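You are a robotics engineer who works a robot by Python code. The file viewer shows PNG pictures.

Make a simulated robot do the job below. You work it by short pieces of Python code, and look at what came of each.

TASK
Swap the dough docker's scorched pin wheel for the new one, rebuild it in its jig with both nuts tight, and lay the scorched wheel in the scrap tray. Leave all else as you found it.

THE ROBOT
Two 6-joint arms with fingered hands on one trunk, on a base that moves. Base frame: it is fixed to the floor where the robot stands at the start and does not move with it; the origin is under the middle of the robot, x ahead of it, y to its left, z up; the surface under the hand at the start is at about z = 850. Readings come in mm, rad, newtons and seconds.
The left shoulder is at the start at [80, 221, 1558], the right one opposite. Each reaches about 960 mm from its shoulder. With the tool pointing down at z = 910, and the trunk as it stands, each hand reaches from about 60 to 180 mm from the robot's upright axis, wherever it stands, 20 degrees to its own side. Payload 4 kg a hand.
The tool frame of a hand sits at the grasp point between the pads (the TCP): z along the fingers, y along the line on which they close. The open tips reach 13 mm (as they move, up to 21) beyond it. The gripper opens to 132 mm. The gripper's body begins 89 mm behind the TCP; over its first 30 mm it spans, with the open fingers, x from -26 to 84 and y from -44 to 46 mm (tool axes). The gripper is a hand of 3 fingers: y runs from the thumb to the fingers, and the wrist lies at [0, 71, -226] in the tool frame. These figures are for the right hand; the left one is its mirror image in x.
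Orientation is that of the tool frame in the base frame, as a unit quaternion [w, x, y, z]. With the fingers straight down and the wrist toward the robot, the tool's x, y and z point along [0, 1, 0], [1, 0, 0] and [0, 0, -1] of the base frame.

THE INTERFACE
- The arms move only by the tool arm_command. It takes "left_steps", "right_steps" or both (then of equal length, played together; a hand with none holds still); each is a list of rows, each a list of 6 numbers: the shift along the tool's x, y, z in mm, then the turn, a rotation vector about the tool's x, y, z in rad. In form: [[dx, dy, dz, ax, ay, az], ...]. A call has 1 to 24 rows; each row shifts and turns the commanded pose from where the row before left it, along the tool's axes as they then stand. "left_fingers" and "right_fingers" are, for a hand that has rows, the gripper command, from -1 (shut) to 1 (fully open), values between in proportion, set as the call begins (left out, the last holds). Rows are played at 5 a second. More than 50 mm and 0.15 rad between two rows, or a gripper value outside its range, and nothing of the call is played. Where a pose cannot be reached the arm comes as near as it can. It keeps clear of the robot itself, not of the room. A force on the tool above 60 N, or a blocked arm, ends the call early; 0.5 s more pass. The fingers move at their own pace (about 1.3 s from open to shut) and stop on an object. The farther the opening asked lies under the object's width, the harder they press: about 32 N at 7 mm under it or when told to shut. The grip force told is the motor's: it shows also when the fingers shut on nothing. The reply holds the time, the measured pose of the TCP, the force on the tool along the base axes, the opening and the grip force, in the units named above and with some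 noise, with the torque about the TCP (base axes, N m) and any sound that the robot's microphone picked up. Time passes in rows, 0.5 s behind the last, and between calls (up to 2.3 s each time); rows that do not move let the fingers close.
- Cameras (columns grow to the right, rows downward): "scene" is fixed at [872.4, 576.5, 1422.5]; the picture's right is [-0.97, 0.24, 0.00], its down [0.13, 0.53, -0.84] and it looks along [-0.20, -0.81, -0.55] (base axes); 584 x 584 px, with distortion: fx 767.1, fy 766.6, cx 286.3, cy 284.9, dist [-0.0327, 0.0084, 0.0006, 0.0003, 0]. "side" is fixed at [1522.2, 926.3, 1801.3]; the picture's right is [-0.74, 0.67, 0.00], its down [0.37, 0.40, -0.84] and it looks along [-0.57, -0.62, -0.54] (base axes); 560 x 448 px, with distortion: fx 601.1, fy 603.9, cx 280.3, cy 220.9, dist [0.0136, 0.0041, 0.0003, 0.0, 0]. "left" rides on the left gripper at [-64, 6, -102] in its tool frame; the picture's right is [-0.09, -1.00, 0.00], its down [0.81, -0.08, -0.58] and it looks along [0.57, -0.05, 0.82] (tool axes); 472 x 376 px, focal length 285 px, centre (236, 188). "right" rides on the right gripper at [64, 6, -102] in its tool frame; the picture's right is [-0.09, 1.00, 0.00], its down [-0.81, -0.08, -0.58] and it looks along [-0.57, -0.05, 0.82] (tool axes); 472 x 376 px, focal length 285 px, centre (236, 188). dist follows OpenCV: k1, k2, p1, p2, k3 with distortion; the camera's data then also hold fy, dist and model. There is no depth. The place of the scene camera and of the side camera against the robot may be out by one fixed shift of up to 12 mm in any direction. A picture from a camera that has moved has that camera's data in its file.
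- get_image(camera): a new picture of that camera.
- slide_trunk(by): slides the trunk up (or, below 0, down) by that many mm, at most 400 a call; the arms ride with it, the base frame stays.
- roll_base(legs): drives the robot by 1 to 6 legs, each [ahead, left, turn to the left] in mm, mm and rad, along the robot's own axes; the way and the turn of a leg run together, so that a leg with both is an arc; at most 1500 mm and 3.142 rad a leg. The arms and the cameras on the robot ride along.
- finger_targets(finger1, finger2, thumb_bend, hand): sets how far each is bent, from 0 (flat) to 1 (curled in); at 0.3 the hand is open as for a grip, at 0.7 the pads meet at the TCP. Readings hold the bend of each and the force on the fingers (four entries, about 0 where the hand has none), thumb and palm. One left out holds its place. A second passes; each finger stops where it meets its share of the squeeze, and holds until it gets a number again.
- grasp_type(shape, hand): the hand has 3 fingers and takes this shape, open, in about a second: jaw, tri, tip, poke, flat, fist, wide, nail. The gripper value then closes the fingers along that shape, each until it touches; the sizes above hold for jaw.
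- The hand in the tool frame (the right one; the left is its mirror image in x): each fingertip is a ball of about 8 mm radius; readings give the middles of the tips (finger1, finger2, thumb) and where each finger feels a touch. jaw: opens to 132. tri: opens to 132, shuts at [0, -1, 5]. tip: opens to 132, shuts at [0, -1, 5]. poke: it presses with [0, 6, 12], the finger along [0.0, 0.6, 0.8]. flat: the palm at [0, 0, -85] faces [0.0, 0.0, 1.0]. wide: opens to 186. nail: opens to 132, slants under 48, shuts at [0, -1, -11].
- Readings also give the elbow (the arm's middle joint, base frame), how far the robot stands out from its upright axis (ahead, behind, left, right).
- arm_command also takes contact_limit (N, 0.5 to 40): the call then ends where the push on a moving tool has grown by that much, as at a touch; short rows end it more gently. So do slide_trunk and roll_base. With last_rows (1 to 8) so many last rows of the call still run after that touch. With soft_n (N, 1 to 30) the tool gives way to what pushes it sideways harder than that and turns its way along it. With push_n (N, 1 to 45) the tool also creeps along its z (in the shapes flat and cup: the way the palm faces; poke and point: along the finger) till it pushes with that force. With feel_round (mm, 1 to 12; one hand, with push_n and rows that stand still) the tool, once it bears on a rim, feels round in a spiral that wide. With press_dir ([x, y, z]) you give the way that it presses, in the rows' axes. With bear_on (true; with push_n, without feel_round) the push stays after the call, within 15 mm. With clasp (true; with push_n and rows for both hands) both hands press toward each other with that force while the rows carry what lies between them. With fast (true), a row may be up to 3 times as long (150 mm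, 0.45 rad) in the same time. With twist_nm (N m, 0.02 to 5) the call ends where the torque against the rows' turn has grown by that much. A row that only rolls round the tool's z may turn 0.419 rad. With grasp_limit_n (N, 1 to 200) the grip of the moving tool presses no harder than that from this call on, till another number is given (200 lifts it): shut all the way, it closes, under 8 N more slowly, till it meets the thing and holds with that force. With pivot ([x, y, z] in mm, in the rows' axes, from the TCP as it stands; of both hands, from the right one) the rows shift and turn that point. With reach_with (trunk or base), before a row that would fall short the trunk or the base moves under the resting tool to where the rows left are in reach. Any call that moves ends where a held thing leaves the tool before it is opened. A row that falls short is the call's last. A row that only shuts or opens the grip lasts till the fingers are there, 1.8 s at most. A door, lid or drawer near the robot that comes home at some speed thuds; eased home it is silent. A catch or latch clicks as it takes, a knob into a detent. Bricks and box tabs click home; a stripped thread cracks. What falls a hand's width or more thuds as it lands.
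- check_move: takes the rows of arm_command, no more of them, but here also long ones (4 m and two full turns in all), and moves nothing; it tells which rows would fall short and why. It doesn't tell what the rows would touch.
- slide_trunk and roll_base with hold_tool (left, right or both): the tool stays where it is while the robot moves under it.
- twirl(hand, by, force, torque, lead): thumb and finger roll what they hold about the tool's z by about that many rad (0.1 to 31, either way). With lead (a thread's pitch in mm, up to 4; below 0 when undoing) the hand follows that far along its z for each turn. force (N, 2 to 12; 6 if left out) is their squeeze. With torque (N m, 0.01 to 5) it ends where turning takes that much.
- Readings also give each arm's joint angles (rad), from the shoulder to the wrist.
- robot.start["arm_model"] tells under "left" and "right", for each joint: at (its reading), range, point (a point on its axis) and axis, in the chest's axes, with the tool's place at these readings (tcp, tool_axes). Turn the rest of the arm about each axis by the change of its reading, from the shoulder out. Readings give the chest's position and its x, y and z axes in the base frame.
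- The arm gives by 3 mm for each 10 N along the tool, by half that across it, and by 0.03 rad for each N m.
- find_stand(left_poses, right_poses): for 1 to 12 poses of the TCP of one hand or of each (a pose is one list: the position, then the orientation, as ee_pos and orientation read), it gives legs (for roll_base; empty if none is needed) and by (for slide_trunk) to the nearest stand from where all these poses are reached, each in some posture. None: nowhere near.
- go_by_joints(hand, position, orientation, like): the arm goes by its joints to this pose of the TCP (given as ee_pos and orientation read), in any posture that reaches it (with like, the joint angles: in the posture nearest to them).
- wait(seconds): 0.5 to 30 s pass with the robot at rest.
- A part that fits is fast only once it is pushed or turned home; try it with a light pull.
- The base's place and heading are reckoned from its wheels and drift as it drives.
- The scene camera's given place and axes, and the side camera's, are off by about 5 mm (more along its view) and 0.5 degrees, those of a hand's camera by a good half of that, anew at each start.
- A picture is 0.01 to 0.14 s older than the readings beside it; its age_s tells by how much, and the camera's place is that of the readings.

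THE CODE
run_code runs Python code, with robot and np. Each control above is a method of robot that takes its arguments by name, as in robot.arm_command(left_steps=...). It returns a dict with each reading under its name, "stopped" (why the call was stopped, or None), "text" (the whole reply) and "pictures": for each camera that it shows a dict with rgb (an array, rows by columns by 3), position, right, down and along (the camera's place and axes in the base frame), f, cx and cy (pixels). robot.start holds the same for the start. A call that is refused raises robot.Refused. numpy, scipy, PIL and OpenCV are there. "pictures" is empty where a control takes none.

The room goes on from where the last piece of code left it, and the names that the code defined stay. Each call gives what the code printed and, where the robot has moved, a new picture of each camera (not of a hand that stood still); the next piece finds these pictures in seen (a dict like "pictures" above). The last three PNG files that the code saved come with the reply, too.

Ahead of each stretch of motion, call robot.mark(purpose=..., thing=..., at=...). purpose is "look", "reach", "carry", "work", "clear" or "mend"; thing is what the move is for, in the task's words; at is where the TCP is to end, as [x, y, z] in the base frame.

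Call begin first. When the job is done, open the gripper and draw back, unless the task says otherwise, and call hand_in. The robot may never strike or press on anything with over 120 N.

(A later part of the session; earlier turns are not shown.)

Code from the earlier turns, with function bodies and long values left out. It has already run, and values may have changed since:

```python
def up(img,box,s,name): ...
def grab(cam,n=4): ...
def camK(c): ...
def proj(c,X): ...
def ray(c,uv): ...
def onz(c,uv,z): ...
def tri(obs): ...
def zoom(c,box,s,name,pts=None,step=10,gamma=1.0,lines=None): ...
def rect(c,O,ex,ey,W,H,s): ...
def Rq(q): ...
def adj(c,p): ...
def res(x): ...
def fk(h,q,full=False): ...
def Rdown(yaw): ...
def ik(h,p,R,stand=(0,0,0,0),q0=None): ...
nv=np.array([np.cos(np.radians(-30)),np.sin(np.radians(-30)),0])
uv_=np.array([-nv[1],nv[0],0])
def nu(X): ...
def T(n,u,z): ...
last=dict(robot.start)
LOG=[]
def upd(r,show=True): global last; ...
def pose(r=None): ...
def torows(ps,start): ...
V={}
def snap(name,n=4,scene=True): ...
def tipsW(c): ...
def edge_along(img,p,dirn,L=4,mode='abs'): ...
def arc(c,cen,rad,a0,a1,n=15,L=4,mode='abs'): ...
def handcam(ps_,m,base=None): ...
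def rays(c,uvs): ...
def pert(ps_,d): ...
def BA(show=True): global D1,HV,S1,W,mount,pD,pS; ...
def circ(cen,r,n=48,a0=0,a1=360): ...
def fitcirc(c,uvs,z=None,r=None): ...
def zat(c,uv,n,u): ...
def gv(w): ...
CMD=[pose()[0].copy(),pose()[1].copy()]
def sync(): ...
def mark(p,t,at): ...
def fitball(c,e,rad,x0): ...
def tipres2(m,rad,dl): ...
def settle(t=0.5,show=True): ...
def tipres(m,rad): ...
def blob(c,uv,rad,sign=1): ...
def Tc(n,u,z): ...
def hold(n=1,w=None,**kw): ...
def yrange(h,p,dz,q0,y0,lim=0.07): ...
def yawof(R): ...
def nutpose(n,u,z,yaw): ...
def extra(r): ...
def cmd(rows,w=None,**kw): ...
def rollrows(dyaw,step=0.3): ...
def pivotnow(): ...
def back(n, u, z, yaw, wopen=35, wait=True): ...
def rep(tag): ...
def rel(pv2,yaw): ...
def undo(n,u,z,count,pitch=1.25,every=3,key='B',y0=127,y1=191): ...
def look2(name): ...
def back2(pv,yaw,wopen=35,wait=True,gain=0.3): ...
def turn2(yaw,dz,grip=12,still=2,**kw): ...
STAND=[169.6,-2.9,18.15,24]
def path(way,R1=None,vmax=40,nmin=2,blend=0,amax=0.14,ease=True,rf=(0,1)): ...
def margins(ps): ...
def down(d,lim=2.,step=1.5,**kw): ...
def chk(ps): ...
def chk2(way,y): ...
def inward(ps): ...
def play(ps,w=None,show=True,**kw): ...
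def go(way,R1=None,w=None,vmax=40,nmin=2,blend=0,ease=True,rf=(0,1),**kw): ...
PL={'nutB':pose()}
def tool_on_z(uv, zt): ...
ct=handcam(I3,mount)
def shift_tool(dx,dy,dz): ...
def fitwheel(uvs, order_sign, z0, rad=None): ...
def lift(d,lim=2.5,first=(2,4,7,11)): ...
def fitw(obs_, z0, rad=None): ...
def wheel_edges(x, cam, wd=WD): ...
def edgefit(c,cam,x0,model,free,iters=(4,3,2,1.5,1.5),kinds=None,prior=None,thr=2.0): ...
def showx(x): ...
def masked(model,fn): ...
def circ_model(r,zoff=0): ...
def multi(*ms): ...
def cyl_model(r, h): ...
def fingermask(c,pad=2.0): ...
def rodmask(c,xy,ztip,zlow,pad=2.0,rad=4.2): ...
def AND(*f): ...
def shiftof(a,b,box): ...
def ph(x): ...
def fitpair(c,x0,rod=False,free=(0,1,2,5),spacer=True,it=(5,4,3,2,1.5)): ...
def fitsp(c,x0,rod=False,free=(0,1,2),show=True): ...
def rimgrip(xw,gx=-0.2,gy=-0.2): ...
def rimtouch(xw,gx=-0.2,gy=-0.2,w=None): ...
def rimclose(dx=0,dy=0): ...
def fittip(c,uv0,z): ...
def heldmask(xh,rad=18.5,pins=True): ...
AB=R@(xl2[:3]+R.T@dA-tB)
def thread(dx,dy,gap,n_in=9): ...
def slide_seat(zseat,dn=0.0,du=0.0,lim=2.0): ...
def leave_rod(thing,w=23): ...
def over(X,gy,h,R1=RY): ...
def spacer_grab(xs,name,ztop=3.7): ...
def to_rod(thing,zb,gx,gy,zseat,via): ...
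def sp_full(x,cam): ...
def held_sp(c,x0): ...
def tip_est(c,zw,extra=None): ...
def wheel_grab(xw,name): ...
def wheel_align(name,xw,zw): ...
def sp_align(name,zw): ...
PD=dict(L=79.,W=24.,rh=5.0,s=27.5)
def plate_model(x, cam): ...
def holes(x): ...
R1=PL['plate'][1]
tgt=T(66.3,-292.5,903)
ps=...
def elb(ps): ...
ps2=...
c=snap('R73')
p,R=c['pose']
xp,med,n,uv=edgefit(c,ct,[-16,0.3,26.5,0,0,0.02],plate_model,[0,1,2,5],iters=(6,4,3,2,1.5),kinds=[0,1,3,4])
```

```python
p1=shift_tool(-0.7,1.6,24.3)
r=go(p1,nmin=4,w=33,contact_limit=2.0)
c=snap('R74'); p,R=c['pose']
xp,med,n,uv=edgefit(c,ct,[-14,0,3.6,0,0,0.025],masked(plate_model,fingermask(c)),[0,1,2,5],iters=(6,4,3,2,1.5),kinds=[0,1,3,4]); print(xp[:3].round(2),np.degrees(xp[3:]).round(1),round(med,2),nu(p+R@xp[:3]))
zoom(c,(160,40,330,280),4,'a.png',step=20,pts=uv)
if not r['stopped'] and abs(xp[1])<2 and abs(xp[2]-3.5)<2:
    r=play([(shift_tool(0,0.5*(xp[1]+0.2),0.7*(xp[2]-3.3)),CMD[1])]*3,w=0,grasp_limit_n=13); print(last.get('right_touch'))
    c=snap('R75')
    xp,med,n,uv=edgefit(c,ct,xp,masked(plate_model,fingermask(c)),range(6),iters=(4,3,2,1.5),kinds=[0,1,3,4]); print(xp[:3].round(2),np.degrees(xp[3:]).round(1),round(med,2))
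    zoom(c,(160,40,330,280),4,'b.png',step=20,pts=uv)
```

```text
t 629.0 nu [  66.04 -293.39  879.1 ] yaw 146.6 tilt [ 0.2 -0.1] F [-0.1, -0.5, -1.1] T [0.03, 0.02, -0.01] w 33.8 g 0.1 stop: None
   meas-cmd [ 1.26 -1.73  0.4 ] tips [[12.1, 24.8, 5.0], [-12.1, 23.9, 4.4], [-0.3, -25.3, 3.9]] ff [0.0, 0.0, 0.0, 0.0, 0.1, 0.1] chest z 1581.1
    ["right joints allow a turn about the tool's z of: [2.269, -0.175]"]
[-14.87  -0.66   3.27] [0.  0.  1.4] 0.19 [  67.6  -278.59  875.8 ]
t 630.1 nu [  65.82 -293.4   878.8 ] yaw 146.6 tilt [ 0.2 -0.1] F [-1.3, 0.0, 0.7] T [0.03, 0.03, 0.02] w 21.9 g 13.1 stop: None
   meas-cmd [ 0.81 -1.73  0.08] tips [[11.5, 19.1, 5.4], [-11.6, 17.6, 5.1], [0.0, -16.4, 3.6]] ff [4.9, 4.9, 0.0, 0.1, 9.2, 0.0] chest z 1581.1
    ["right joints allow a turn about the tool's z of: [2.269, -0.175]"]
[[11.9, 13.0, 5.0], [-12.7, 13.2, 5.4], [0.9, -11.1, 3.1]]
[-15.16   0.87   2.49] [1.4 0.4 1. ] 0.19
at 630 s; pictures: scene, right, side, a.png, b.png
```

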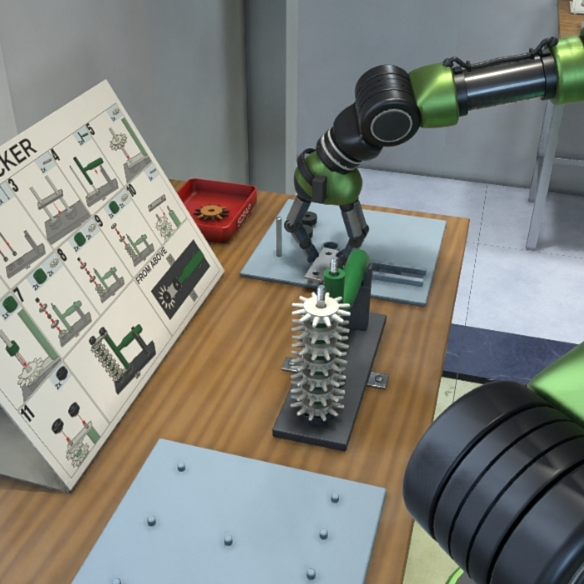

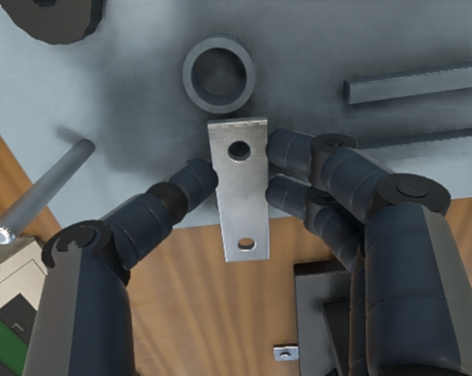

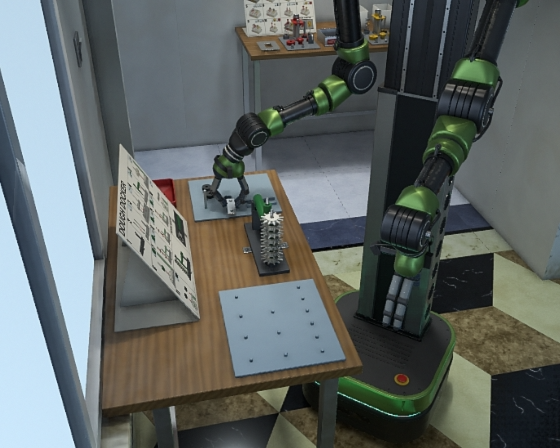

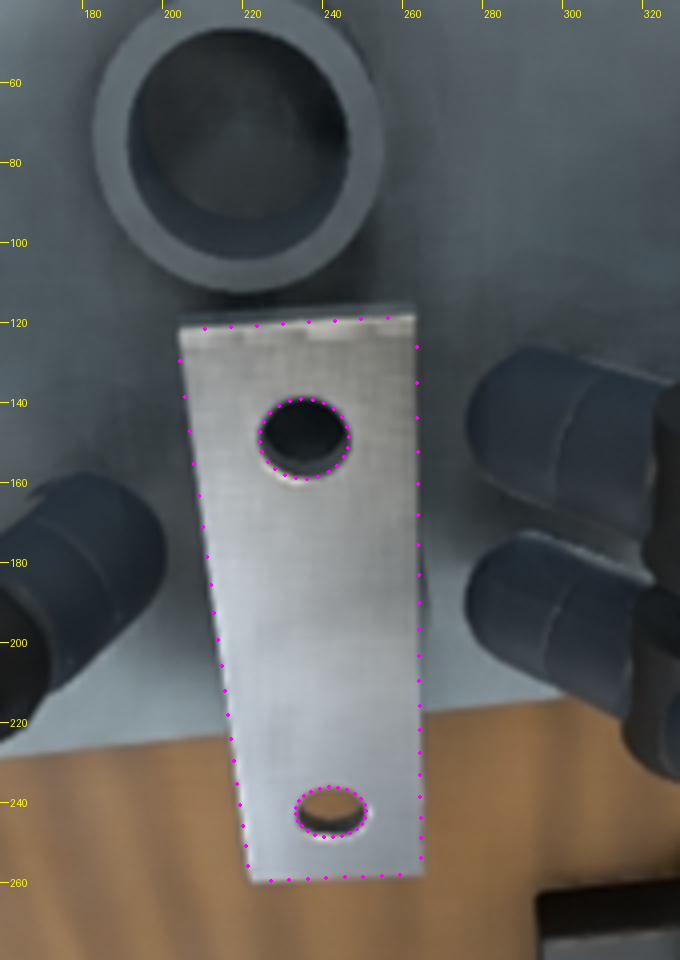

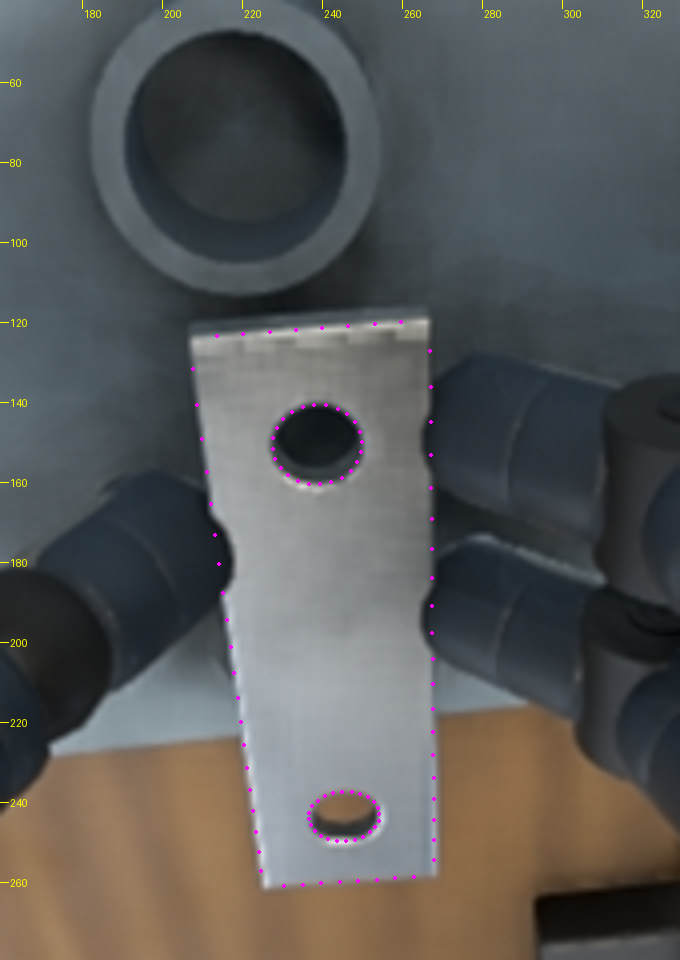

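```python
def fit_tube(c,mk=None):
    p,R=c['pose']; g=R.T@(T(0.7,-52.3,1006)-p)
    m=circ_model(10.6); m=masked(m,AND(lambda uv:uv[:,1]>2,mk) if mk else (lambda uv:uv[:,1]>2))
    x,med,n,uv=edgefit(c,ct,[*g,0,0,0],m,[0,1],iters=(7,5,3,2,1.5),kinds=[0]); return x[:3],med,n,uv
offs=[]
for nm,zw in(('R59',960),('R65',980),('R70',980)):
    k=V[nm]; p,R=k['pose']; t_,med,n,uv=fit_tube(k); eB,eW,_=tip_est(k,zw); b=eB-R.T@AB
    o=R@(b-t_); offs.append(o); print(nm,t_.round(2),round(med,2),n,'B - tube',round(o@nv,2),round(o@uv_,2))
zoom(k,(180,0,280,80),8,'c.png',step=20,pts=uv)
hA,hB=holes(xp); R1=Rdown(148.6)
tgt=T(0.7,-52.3,1047)-R1@np.array([hB[0],hB[1],0])
mark('carry','top plate',tgt*[1,1,0]+[0,0,1013])
ps=path([CMD[0]+[0,0,30],T(92,-250,962),T(72,-125,1054),tgt+18*nv-12*uv_+[0,0,12],tgt+[0,0,9],tgt],R1,vmax=32,blend=14,rf=(0.5,0.9)); t=chk(ps); print(len(ps),t,inward(ps))
if t.startswith('every'):
    r=play(ps); print(last.get('right_touch'))
    c=snap('R76'); p,R=c['pose']
    xp,med,n,uv=edgefit(c,ct,xp,masked(plate_model,fingermask(c)),range(6),iters=(6,4,3,2,1.5),kinds=[0,1,3,4]); print(xp[:3].round(2),np.degrees(xp[3:]).round(1),round(med,2),holes(xp))
    zoom(c,(160,40,330,280),4,'a.png',step=20,pts=uv)
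    zoom(c['S'],(290,225,370,325),10,'b.png',step=10,gamma=0.7)
```

```text
from B [-1.78  0.73 26.76] 0.16  stack wheel [-1.47  1.59 92.8 ] 0.16 62
R59 [53.71  1.34 46.84] 0.26 50 B - tube 0.83 0.0
from B [-2.21  2.9  22.28] 0.08  stack wheel [-2.23  4.05 68.37] 0.14 48
R65 [53.11  4.14 42.5 ] 0.24 50 B - tube 0.84 -0.12
from B [-2.15  1.08 28.13] 0.11  stack wheel [-1.46  1.9  73.9 ] 0.27 49
R70 [53.43  1.53 47.67] 0.22 51 B - tube 0.67 -0.0
16 every row is in reach [46. 47. 43. 35. 27. 21. 14.  8.  3.  1. -0.  1.  2.  4.  5.  5.]
t 633.8 nu [   4.06  -40.03 1046.7 ] yaw 148.6 tilt [ 0.3 -0. ] F [-0.3, -0.1, -0.8] T [0.0, -0.03, 0.0] w 21.6 g 13.5 stop: None
   meas-cmd [ 1.7  -0.03 -0.3 ] tips [[11.5, 19.1, 5.4], [-11.6, 17.6, 5.1], [0.0, -16.4, 3.6]] ff [6.1, 5.7, 0.0, 0.0, 11.8, 0.0] chest z 1581.0
    ["right joints allow a turn about the tool's z of: [0.698, -0.698]"]
[[11.7, 13.0, 5.4], [-11.0, 12.6, 5.1], [-0.8, -11.1, 3.5]]
[-15.51   0.66   3.42] [2.2 1.4 0.5] 0.23 (array([-43.  ,   0.38,   4.08]), array([11.98,  0.93,  2.76]))
at 634 s; pictures: scene, right, side, c.png, a.png, b.png
```

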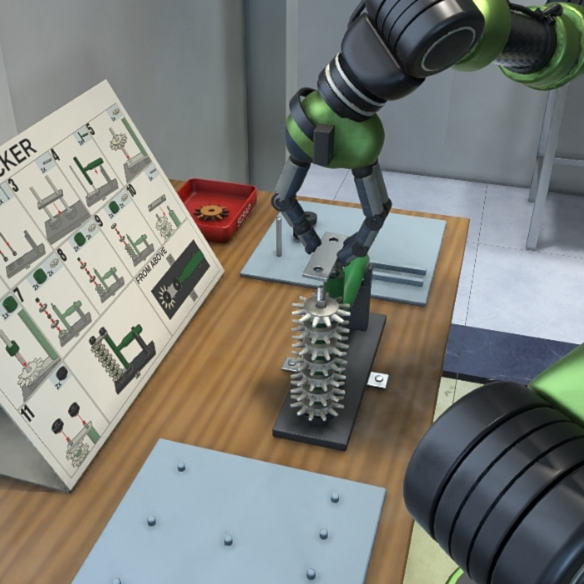

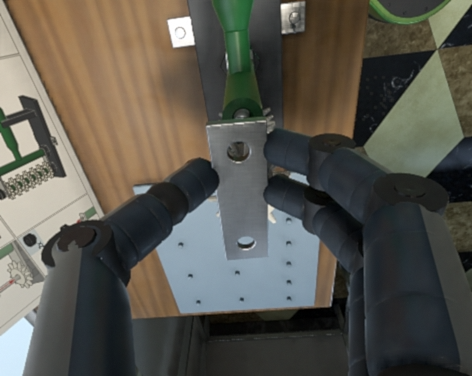

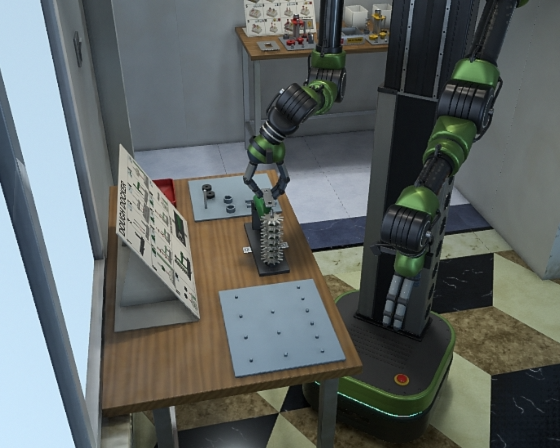

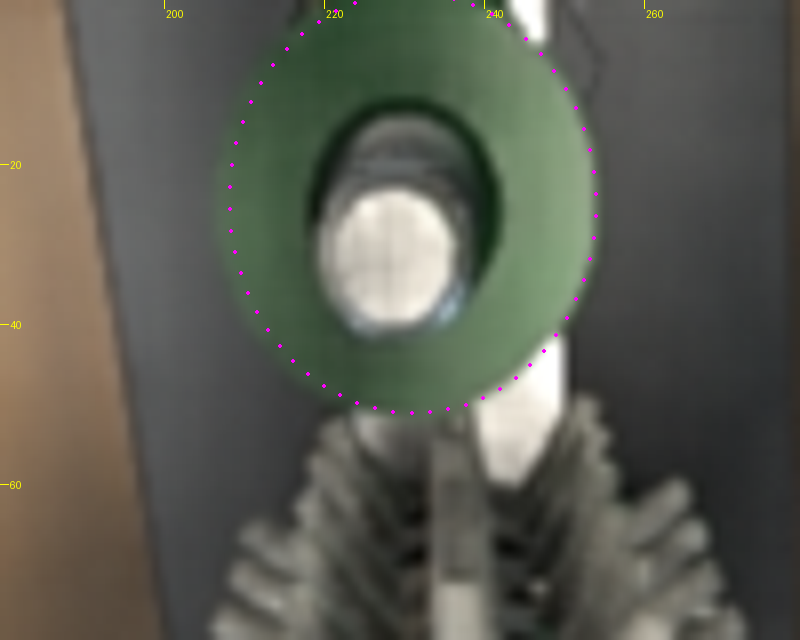

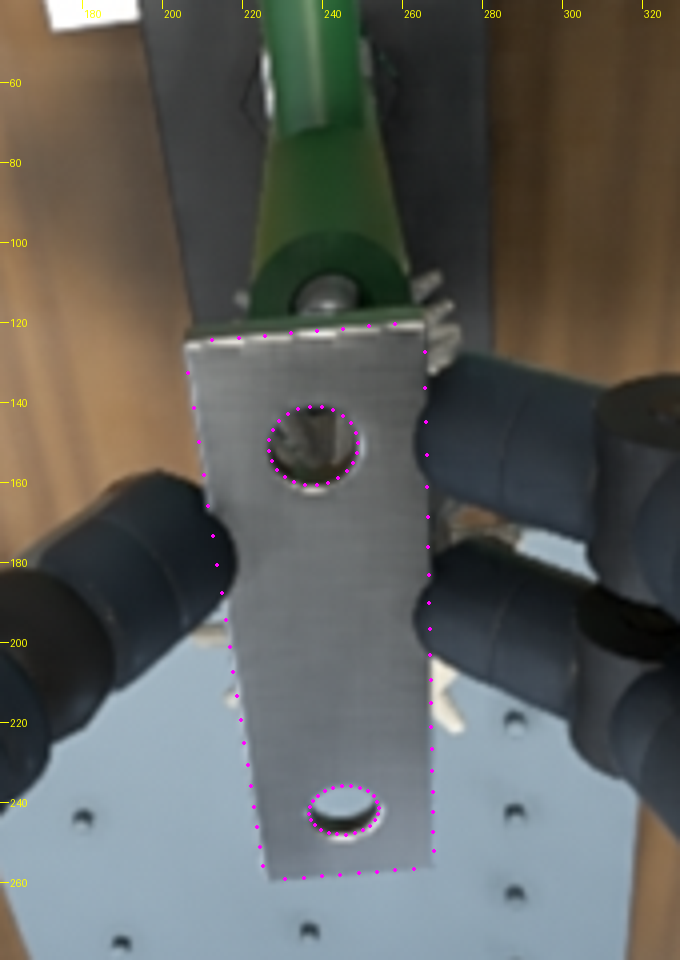

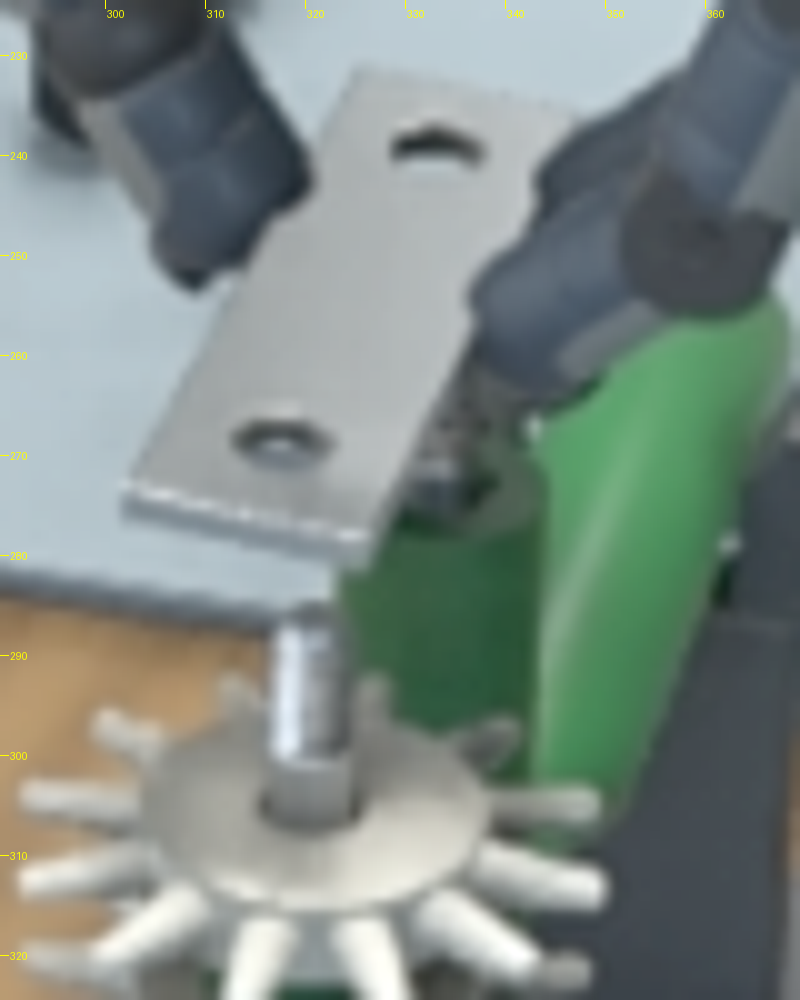

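```python
sc=c['S']; hA,hB=holes(xp)
t_,med,n,uvt=fit_tube(c,lambda uv:uv[:,1]<116); print('tube',t_,med,n)
zh=p[2]-1006
xh_,med,n,uvh=edgefit(c,ct,[*t_,0,0,0],masked(circ_model(5.1),lambda uv:uv[:,1]<116),[0,1],iters=(3,2,1.5),kinds=[0]); print('tube hole',xh_[:3],med,n)
b_tool=t_+R.T@(0.5*nv); a_tool=b_tool+R.T@AB
print('B',b_tool[:2],'hole',hB[:2],' A',a_tool[:2],'hole',hA[:2],'AB',AB@nv,AB@uv_)
zoom(c,(205,85,280,135),12,'a.png',step=10,gamma=0.6,pts=np.r_[uvt,uvh])
s0=V['R73']['S']; zoom(s0,(305,250,350,300),18,'b.png',step=5,gamma=0.9)
for nm,px,z in(('holeA',(317.6,268.6),p[2]-hA[2]+2),('holeB',(333.1,239.6),p[2]-hB[2]+2),('tipA',(320.8,286.2),1028),('tipB',(333.9,259.8),1028)):
    print(nm,nu(onz(sc,px,z)))
```

```text
tube [11.97  3.45 40.69] 0.08744182764401819 29
tube hole [11.47  3.78 40.69] 0.17384152402461178 26
B [11.96  2.95] hole [11.98  0.93]  A [-43.51   4.26] hole [-43.     0.38] AB 0.079385746605392 55.49038233340286
holeA [   4.76    0.37 1044.62]
holeB [   3.01  -55.19 1045.94]
tipA [   0.28    4.06 1028.  ]
tipB [  -0.5   -46.59 1028.  ]
at 634 s; pictures: a.png, b.png
```

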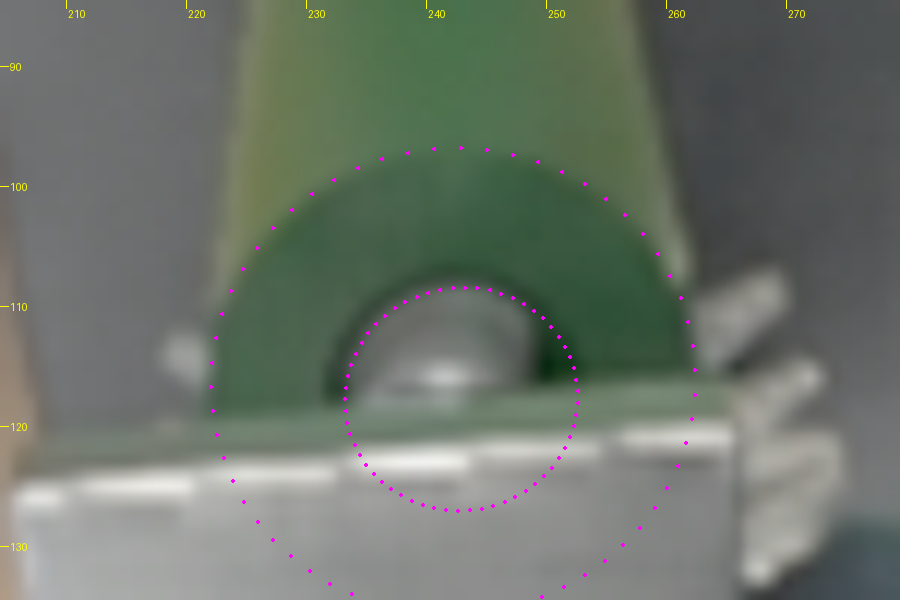

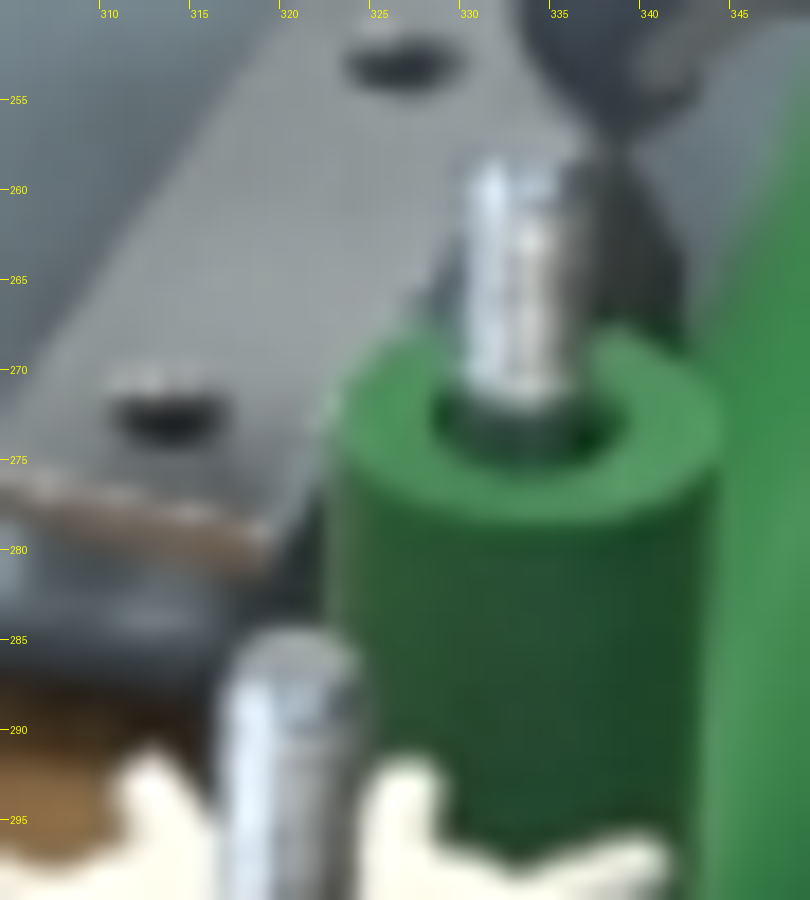

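```python
pB=shift_tool(hB[0]-0.25,hB[1]+1.6,9.5); R1=Rdown(yawof(CMD[1])+2.1)
r=go(pB-R1@np.array([hB[0],hB[1],0]),R1,nmin=4,contact_limit=2)
def plate_check(name):
    global xp
    c=snap(name); p,R=c['pose']
    xp,med,n,uv=edgefit(c,ct,xp,masked(plate_model,fingermask(c)),range(6),iters=(4,3,2,1.5),kinds=[0,1,3,4]); hA,hB=holes(xp); print(xp[:3].round(2),np.degrees(xp[3:]).round(1),round(med,2))
    t_,med,n,uvt=fit_tube(c,lambda uv:uv[:,1]<115)
    b=t_+R.T@(0.5*nv); a=b+R.T@(AB-0.3*nv)
    print('B',b[:2].round(2),'hole',hB.round(2),' A',a[:2].round(2),'hole',hA.round(2),med,n)
    zoom(c,(160,60,330,280),4.3,'a.png',step=20,pts=np.r_[uv,uvt],gamma=0.7)
    zoom(c['S'],(290,235,370,325),11,'b.png',step=10,gamma=0.7)
    return c
c=plate_check('R77')
```

```text
t 635.2 nu [   1.81  -41.33 1037.9 ] yaw 150.9 tilt [ 0.1 -0.3] F [0.9, -0.5, -0.8] T [-0.02, 0.02, -0.03] w 21.6 g 12.7 stop: None
   meas-cmd [ 1.48 -1.66  0.4 ] tips [[11.5, 19.1, 5.4], [-11.6, 17.6, 5.1], [0.0, -16.4, 3.6]] ff [6.1, 5.7, 0.0, 0.0, 11.7, 0.0] chest z 1581.0
    ["right joints allow a turn about the tool's z of: [0.873, -0.698]"]
[-15.75   0.64   3.72] [2.8 1.3 0.5] 0.21
B [11.91  0.24] hole [11.74  0.91  3.1 ]  A [-43.58  -0.44] hole [-43.24   0.36   4.34] 0.08578450049838734 21
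at 635 s; pictures: scene, right, side, a.png, b.png
```

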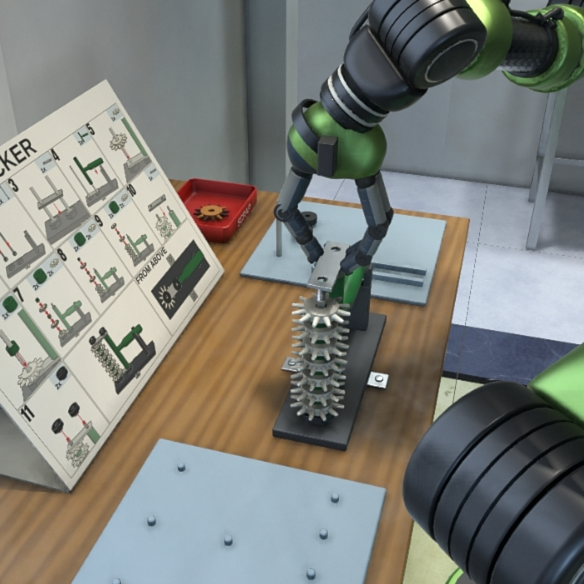

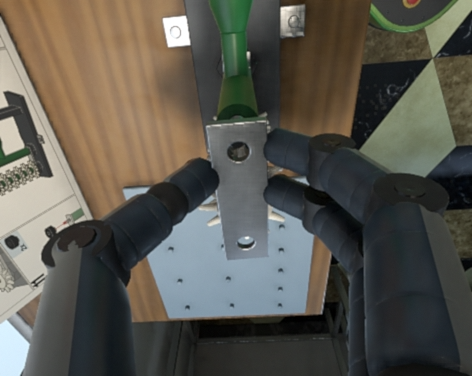

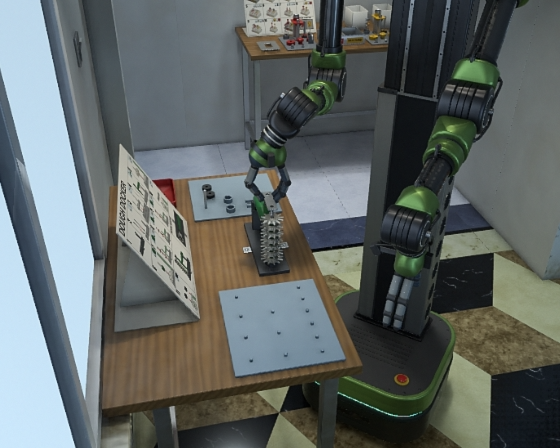

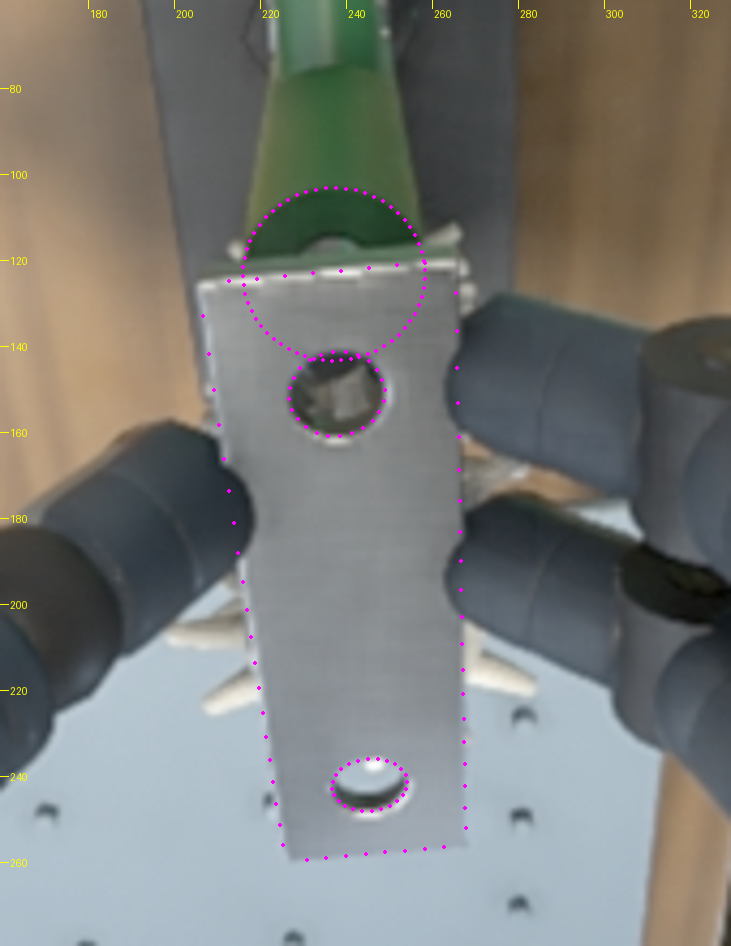

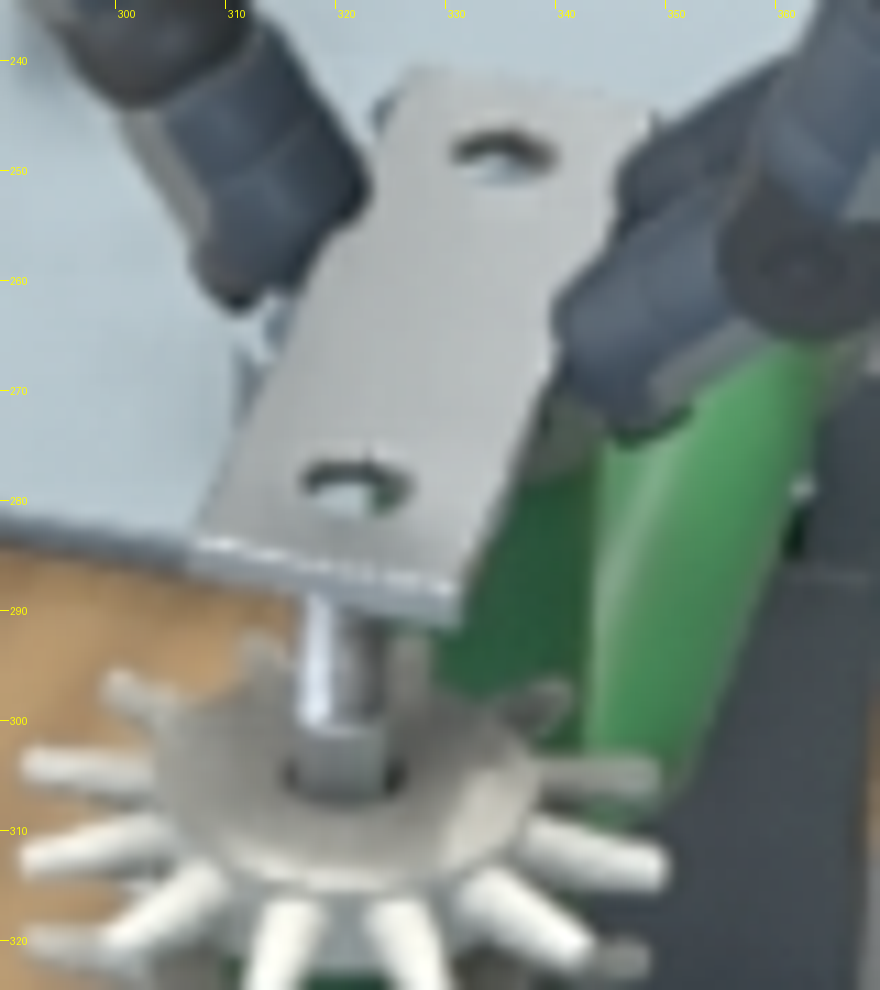

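```python
r=thread(-0.1,-0.55,4,n_in=9)
c=snap('R78')
zoom(c,(160,60,330,280),4.3,'a.png',step=20,gamma=0.7)
zoom(c['S'],(290,235,370,325),11,'b.png',step=10,gamma=0.7)
```

```text
t 637.4 nu [   1.25  -40.96 1025.4 ] yaw 150.9 tilt [ 0.1 -0.3] F [-0.5, -0.6, 0.3] T [-0.03, 0.04, 0.03] w 21.3 g 13.2 stop: None
   meas-cmd [ 0.37 -1.4  -0.1 ] tips [[12.2, 18.3, 4.5], [-11.8, 17.4, 4.2], [-0.4, -18.5, 3.8]] ff [5.2, 5.1, 0.0, 0.1, 10.3, 0.0] chest z 1581.0
    ["right joints allow a turn about the tool's z of: [0.873, -0.698]"]
at 637 s; pictures: scene, right, side, a.png, b.png
```

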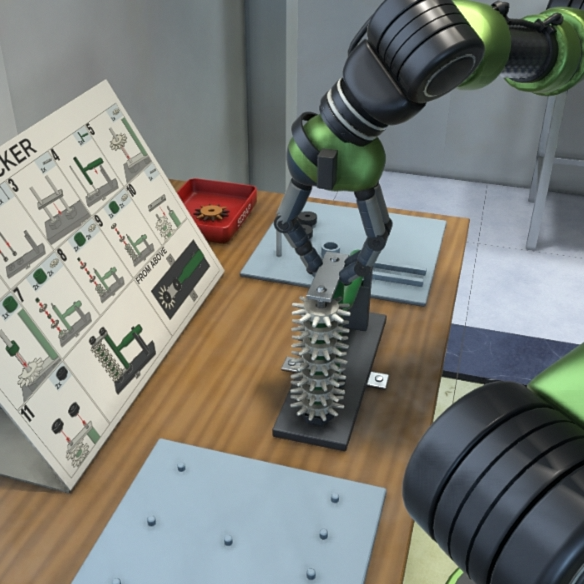

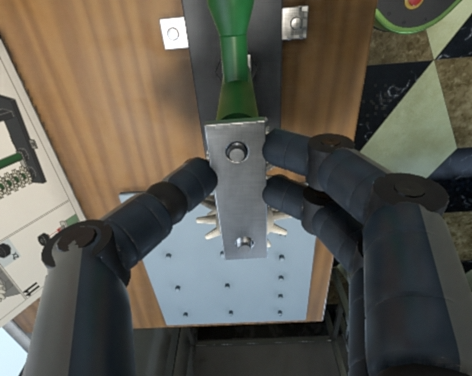

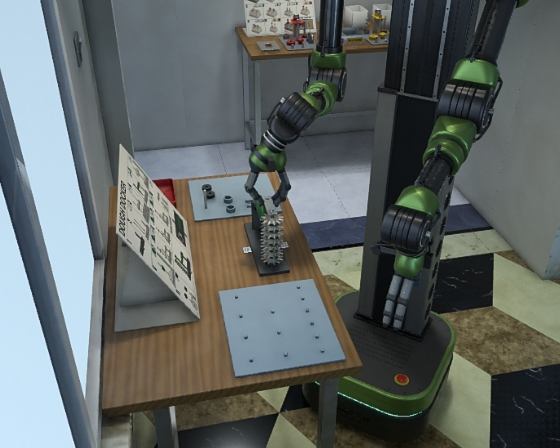

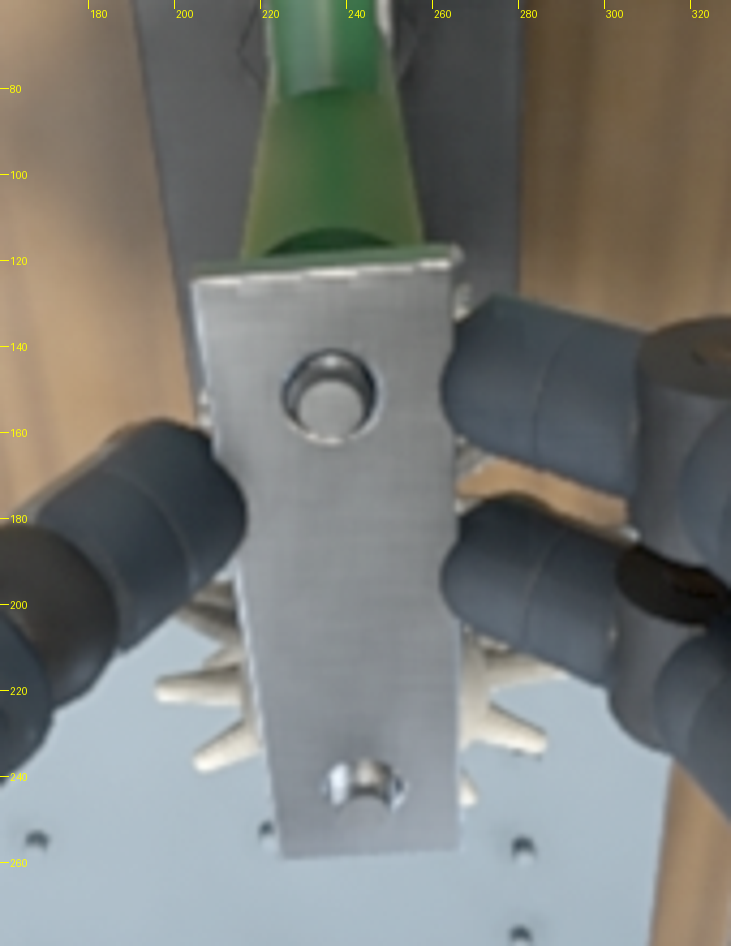

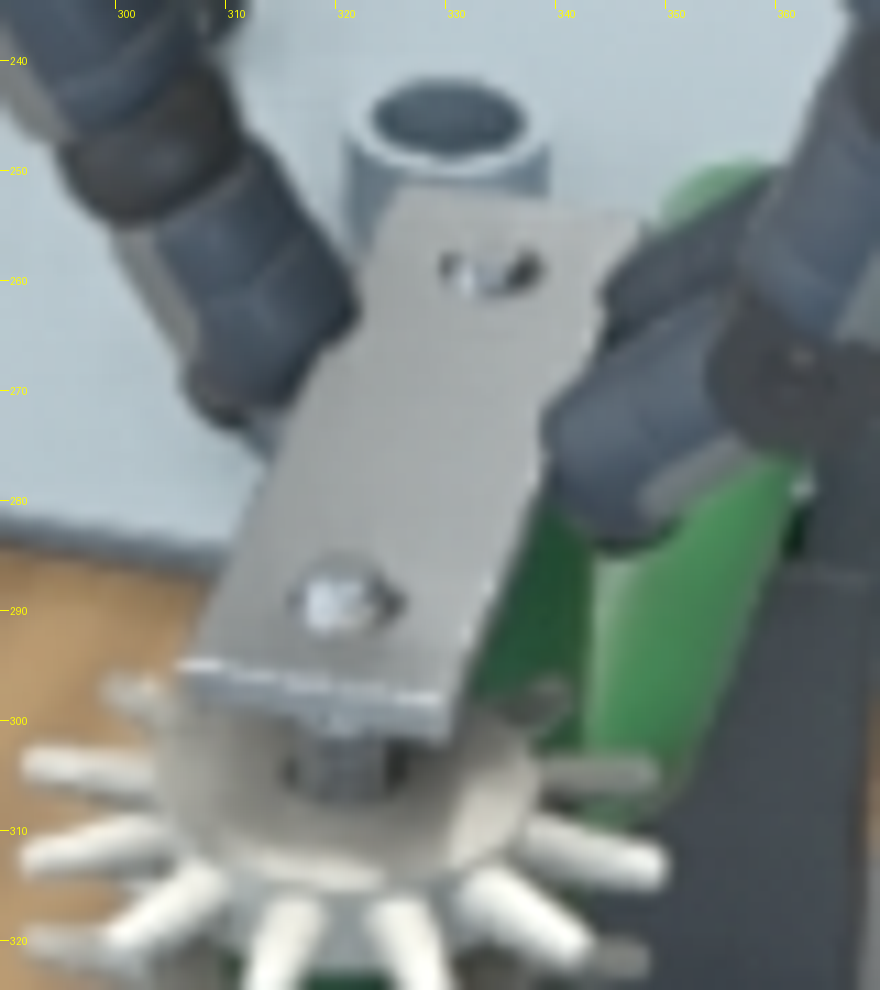

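```python
r=slide_seat(1012.5,0.0,0.0,lim=2.2); print(last.get('right_touch'))
c=snap('R79')
xp,med,n,uv=edgefit(c,ct,xp,masked(plate_model,fingermask(c)),range(6),iters=(4,3,2,1.5),kinds=[0,1]); print(xp[:3].round(2),np.degrees(xp[3:]).round(1),round(med,2))
zoom(c,(160,60,330,280),4.3,'a.png',step=20,gamma=0.7)
zoom(c['S'],(290,235,370,325),11,'b.png',step=10,gamma=0.7)
```

```text
t 639.7 nu [   1.05  -39.81 1013.7 ] yaw 150.9 tilt [ 0.1 -0.3] F [-0.1, -0.5, 0.6] T [-0.02, 0.01, 0.0] w 21.3 g 13.4 stop: stopped in row 9 (right hand): the force on the tool changed by as much as was asked; the commanded pose now lies on the row's line, as far along as the tool got
   meas-cmd [0. 0. 0.] tips [[12.2, 18.3, 4.5], [-11.8, 17.4, 4.2], [-0.4, -18.5, 3.8]] ff [5.6, 5.5, 0.1, 0.0, 11.1, 0.0] chest z 1581.0
    ["right joints allow a turn about the tool's z of: [0.873, -0.698]", "stopped in row 9 (right hand): the force on the tool changed by as much as was asked; the commanded pose now lies on the row's line, as far along as the tool got"]
[[11.6, 11.5, 3.7], [-10.4, 11.5, 4.8], [0.0, -12.2, 3.9]]
[-22.65  -0.39   2.77] [-0.1 10.7  0.7] 0.17
at 640 s; pictures: scene, right, side, a.png, b.png
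```

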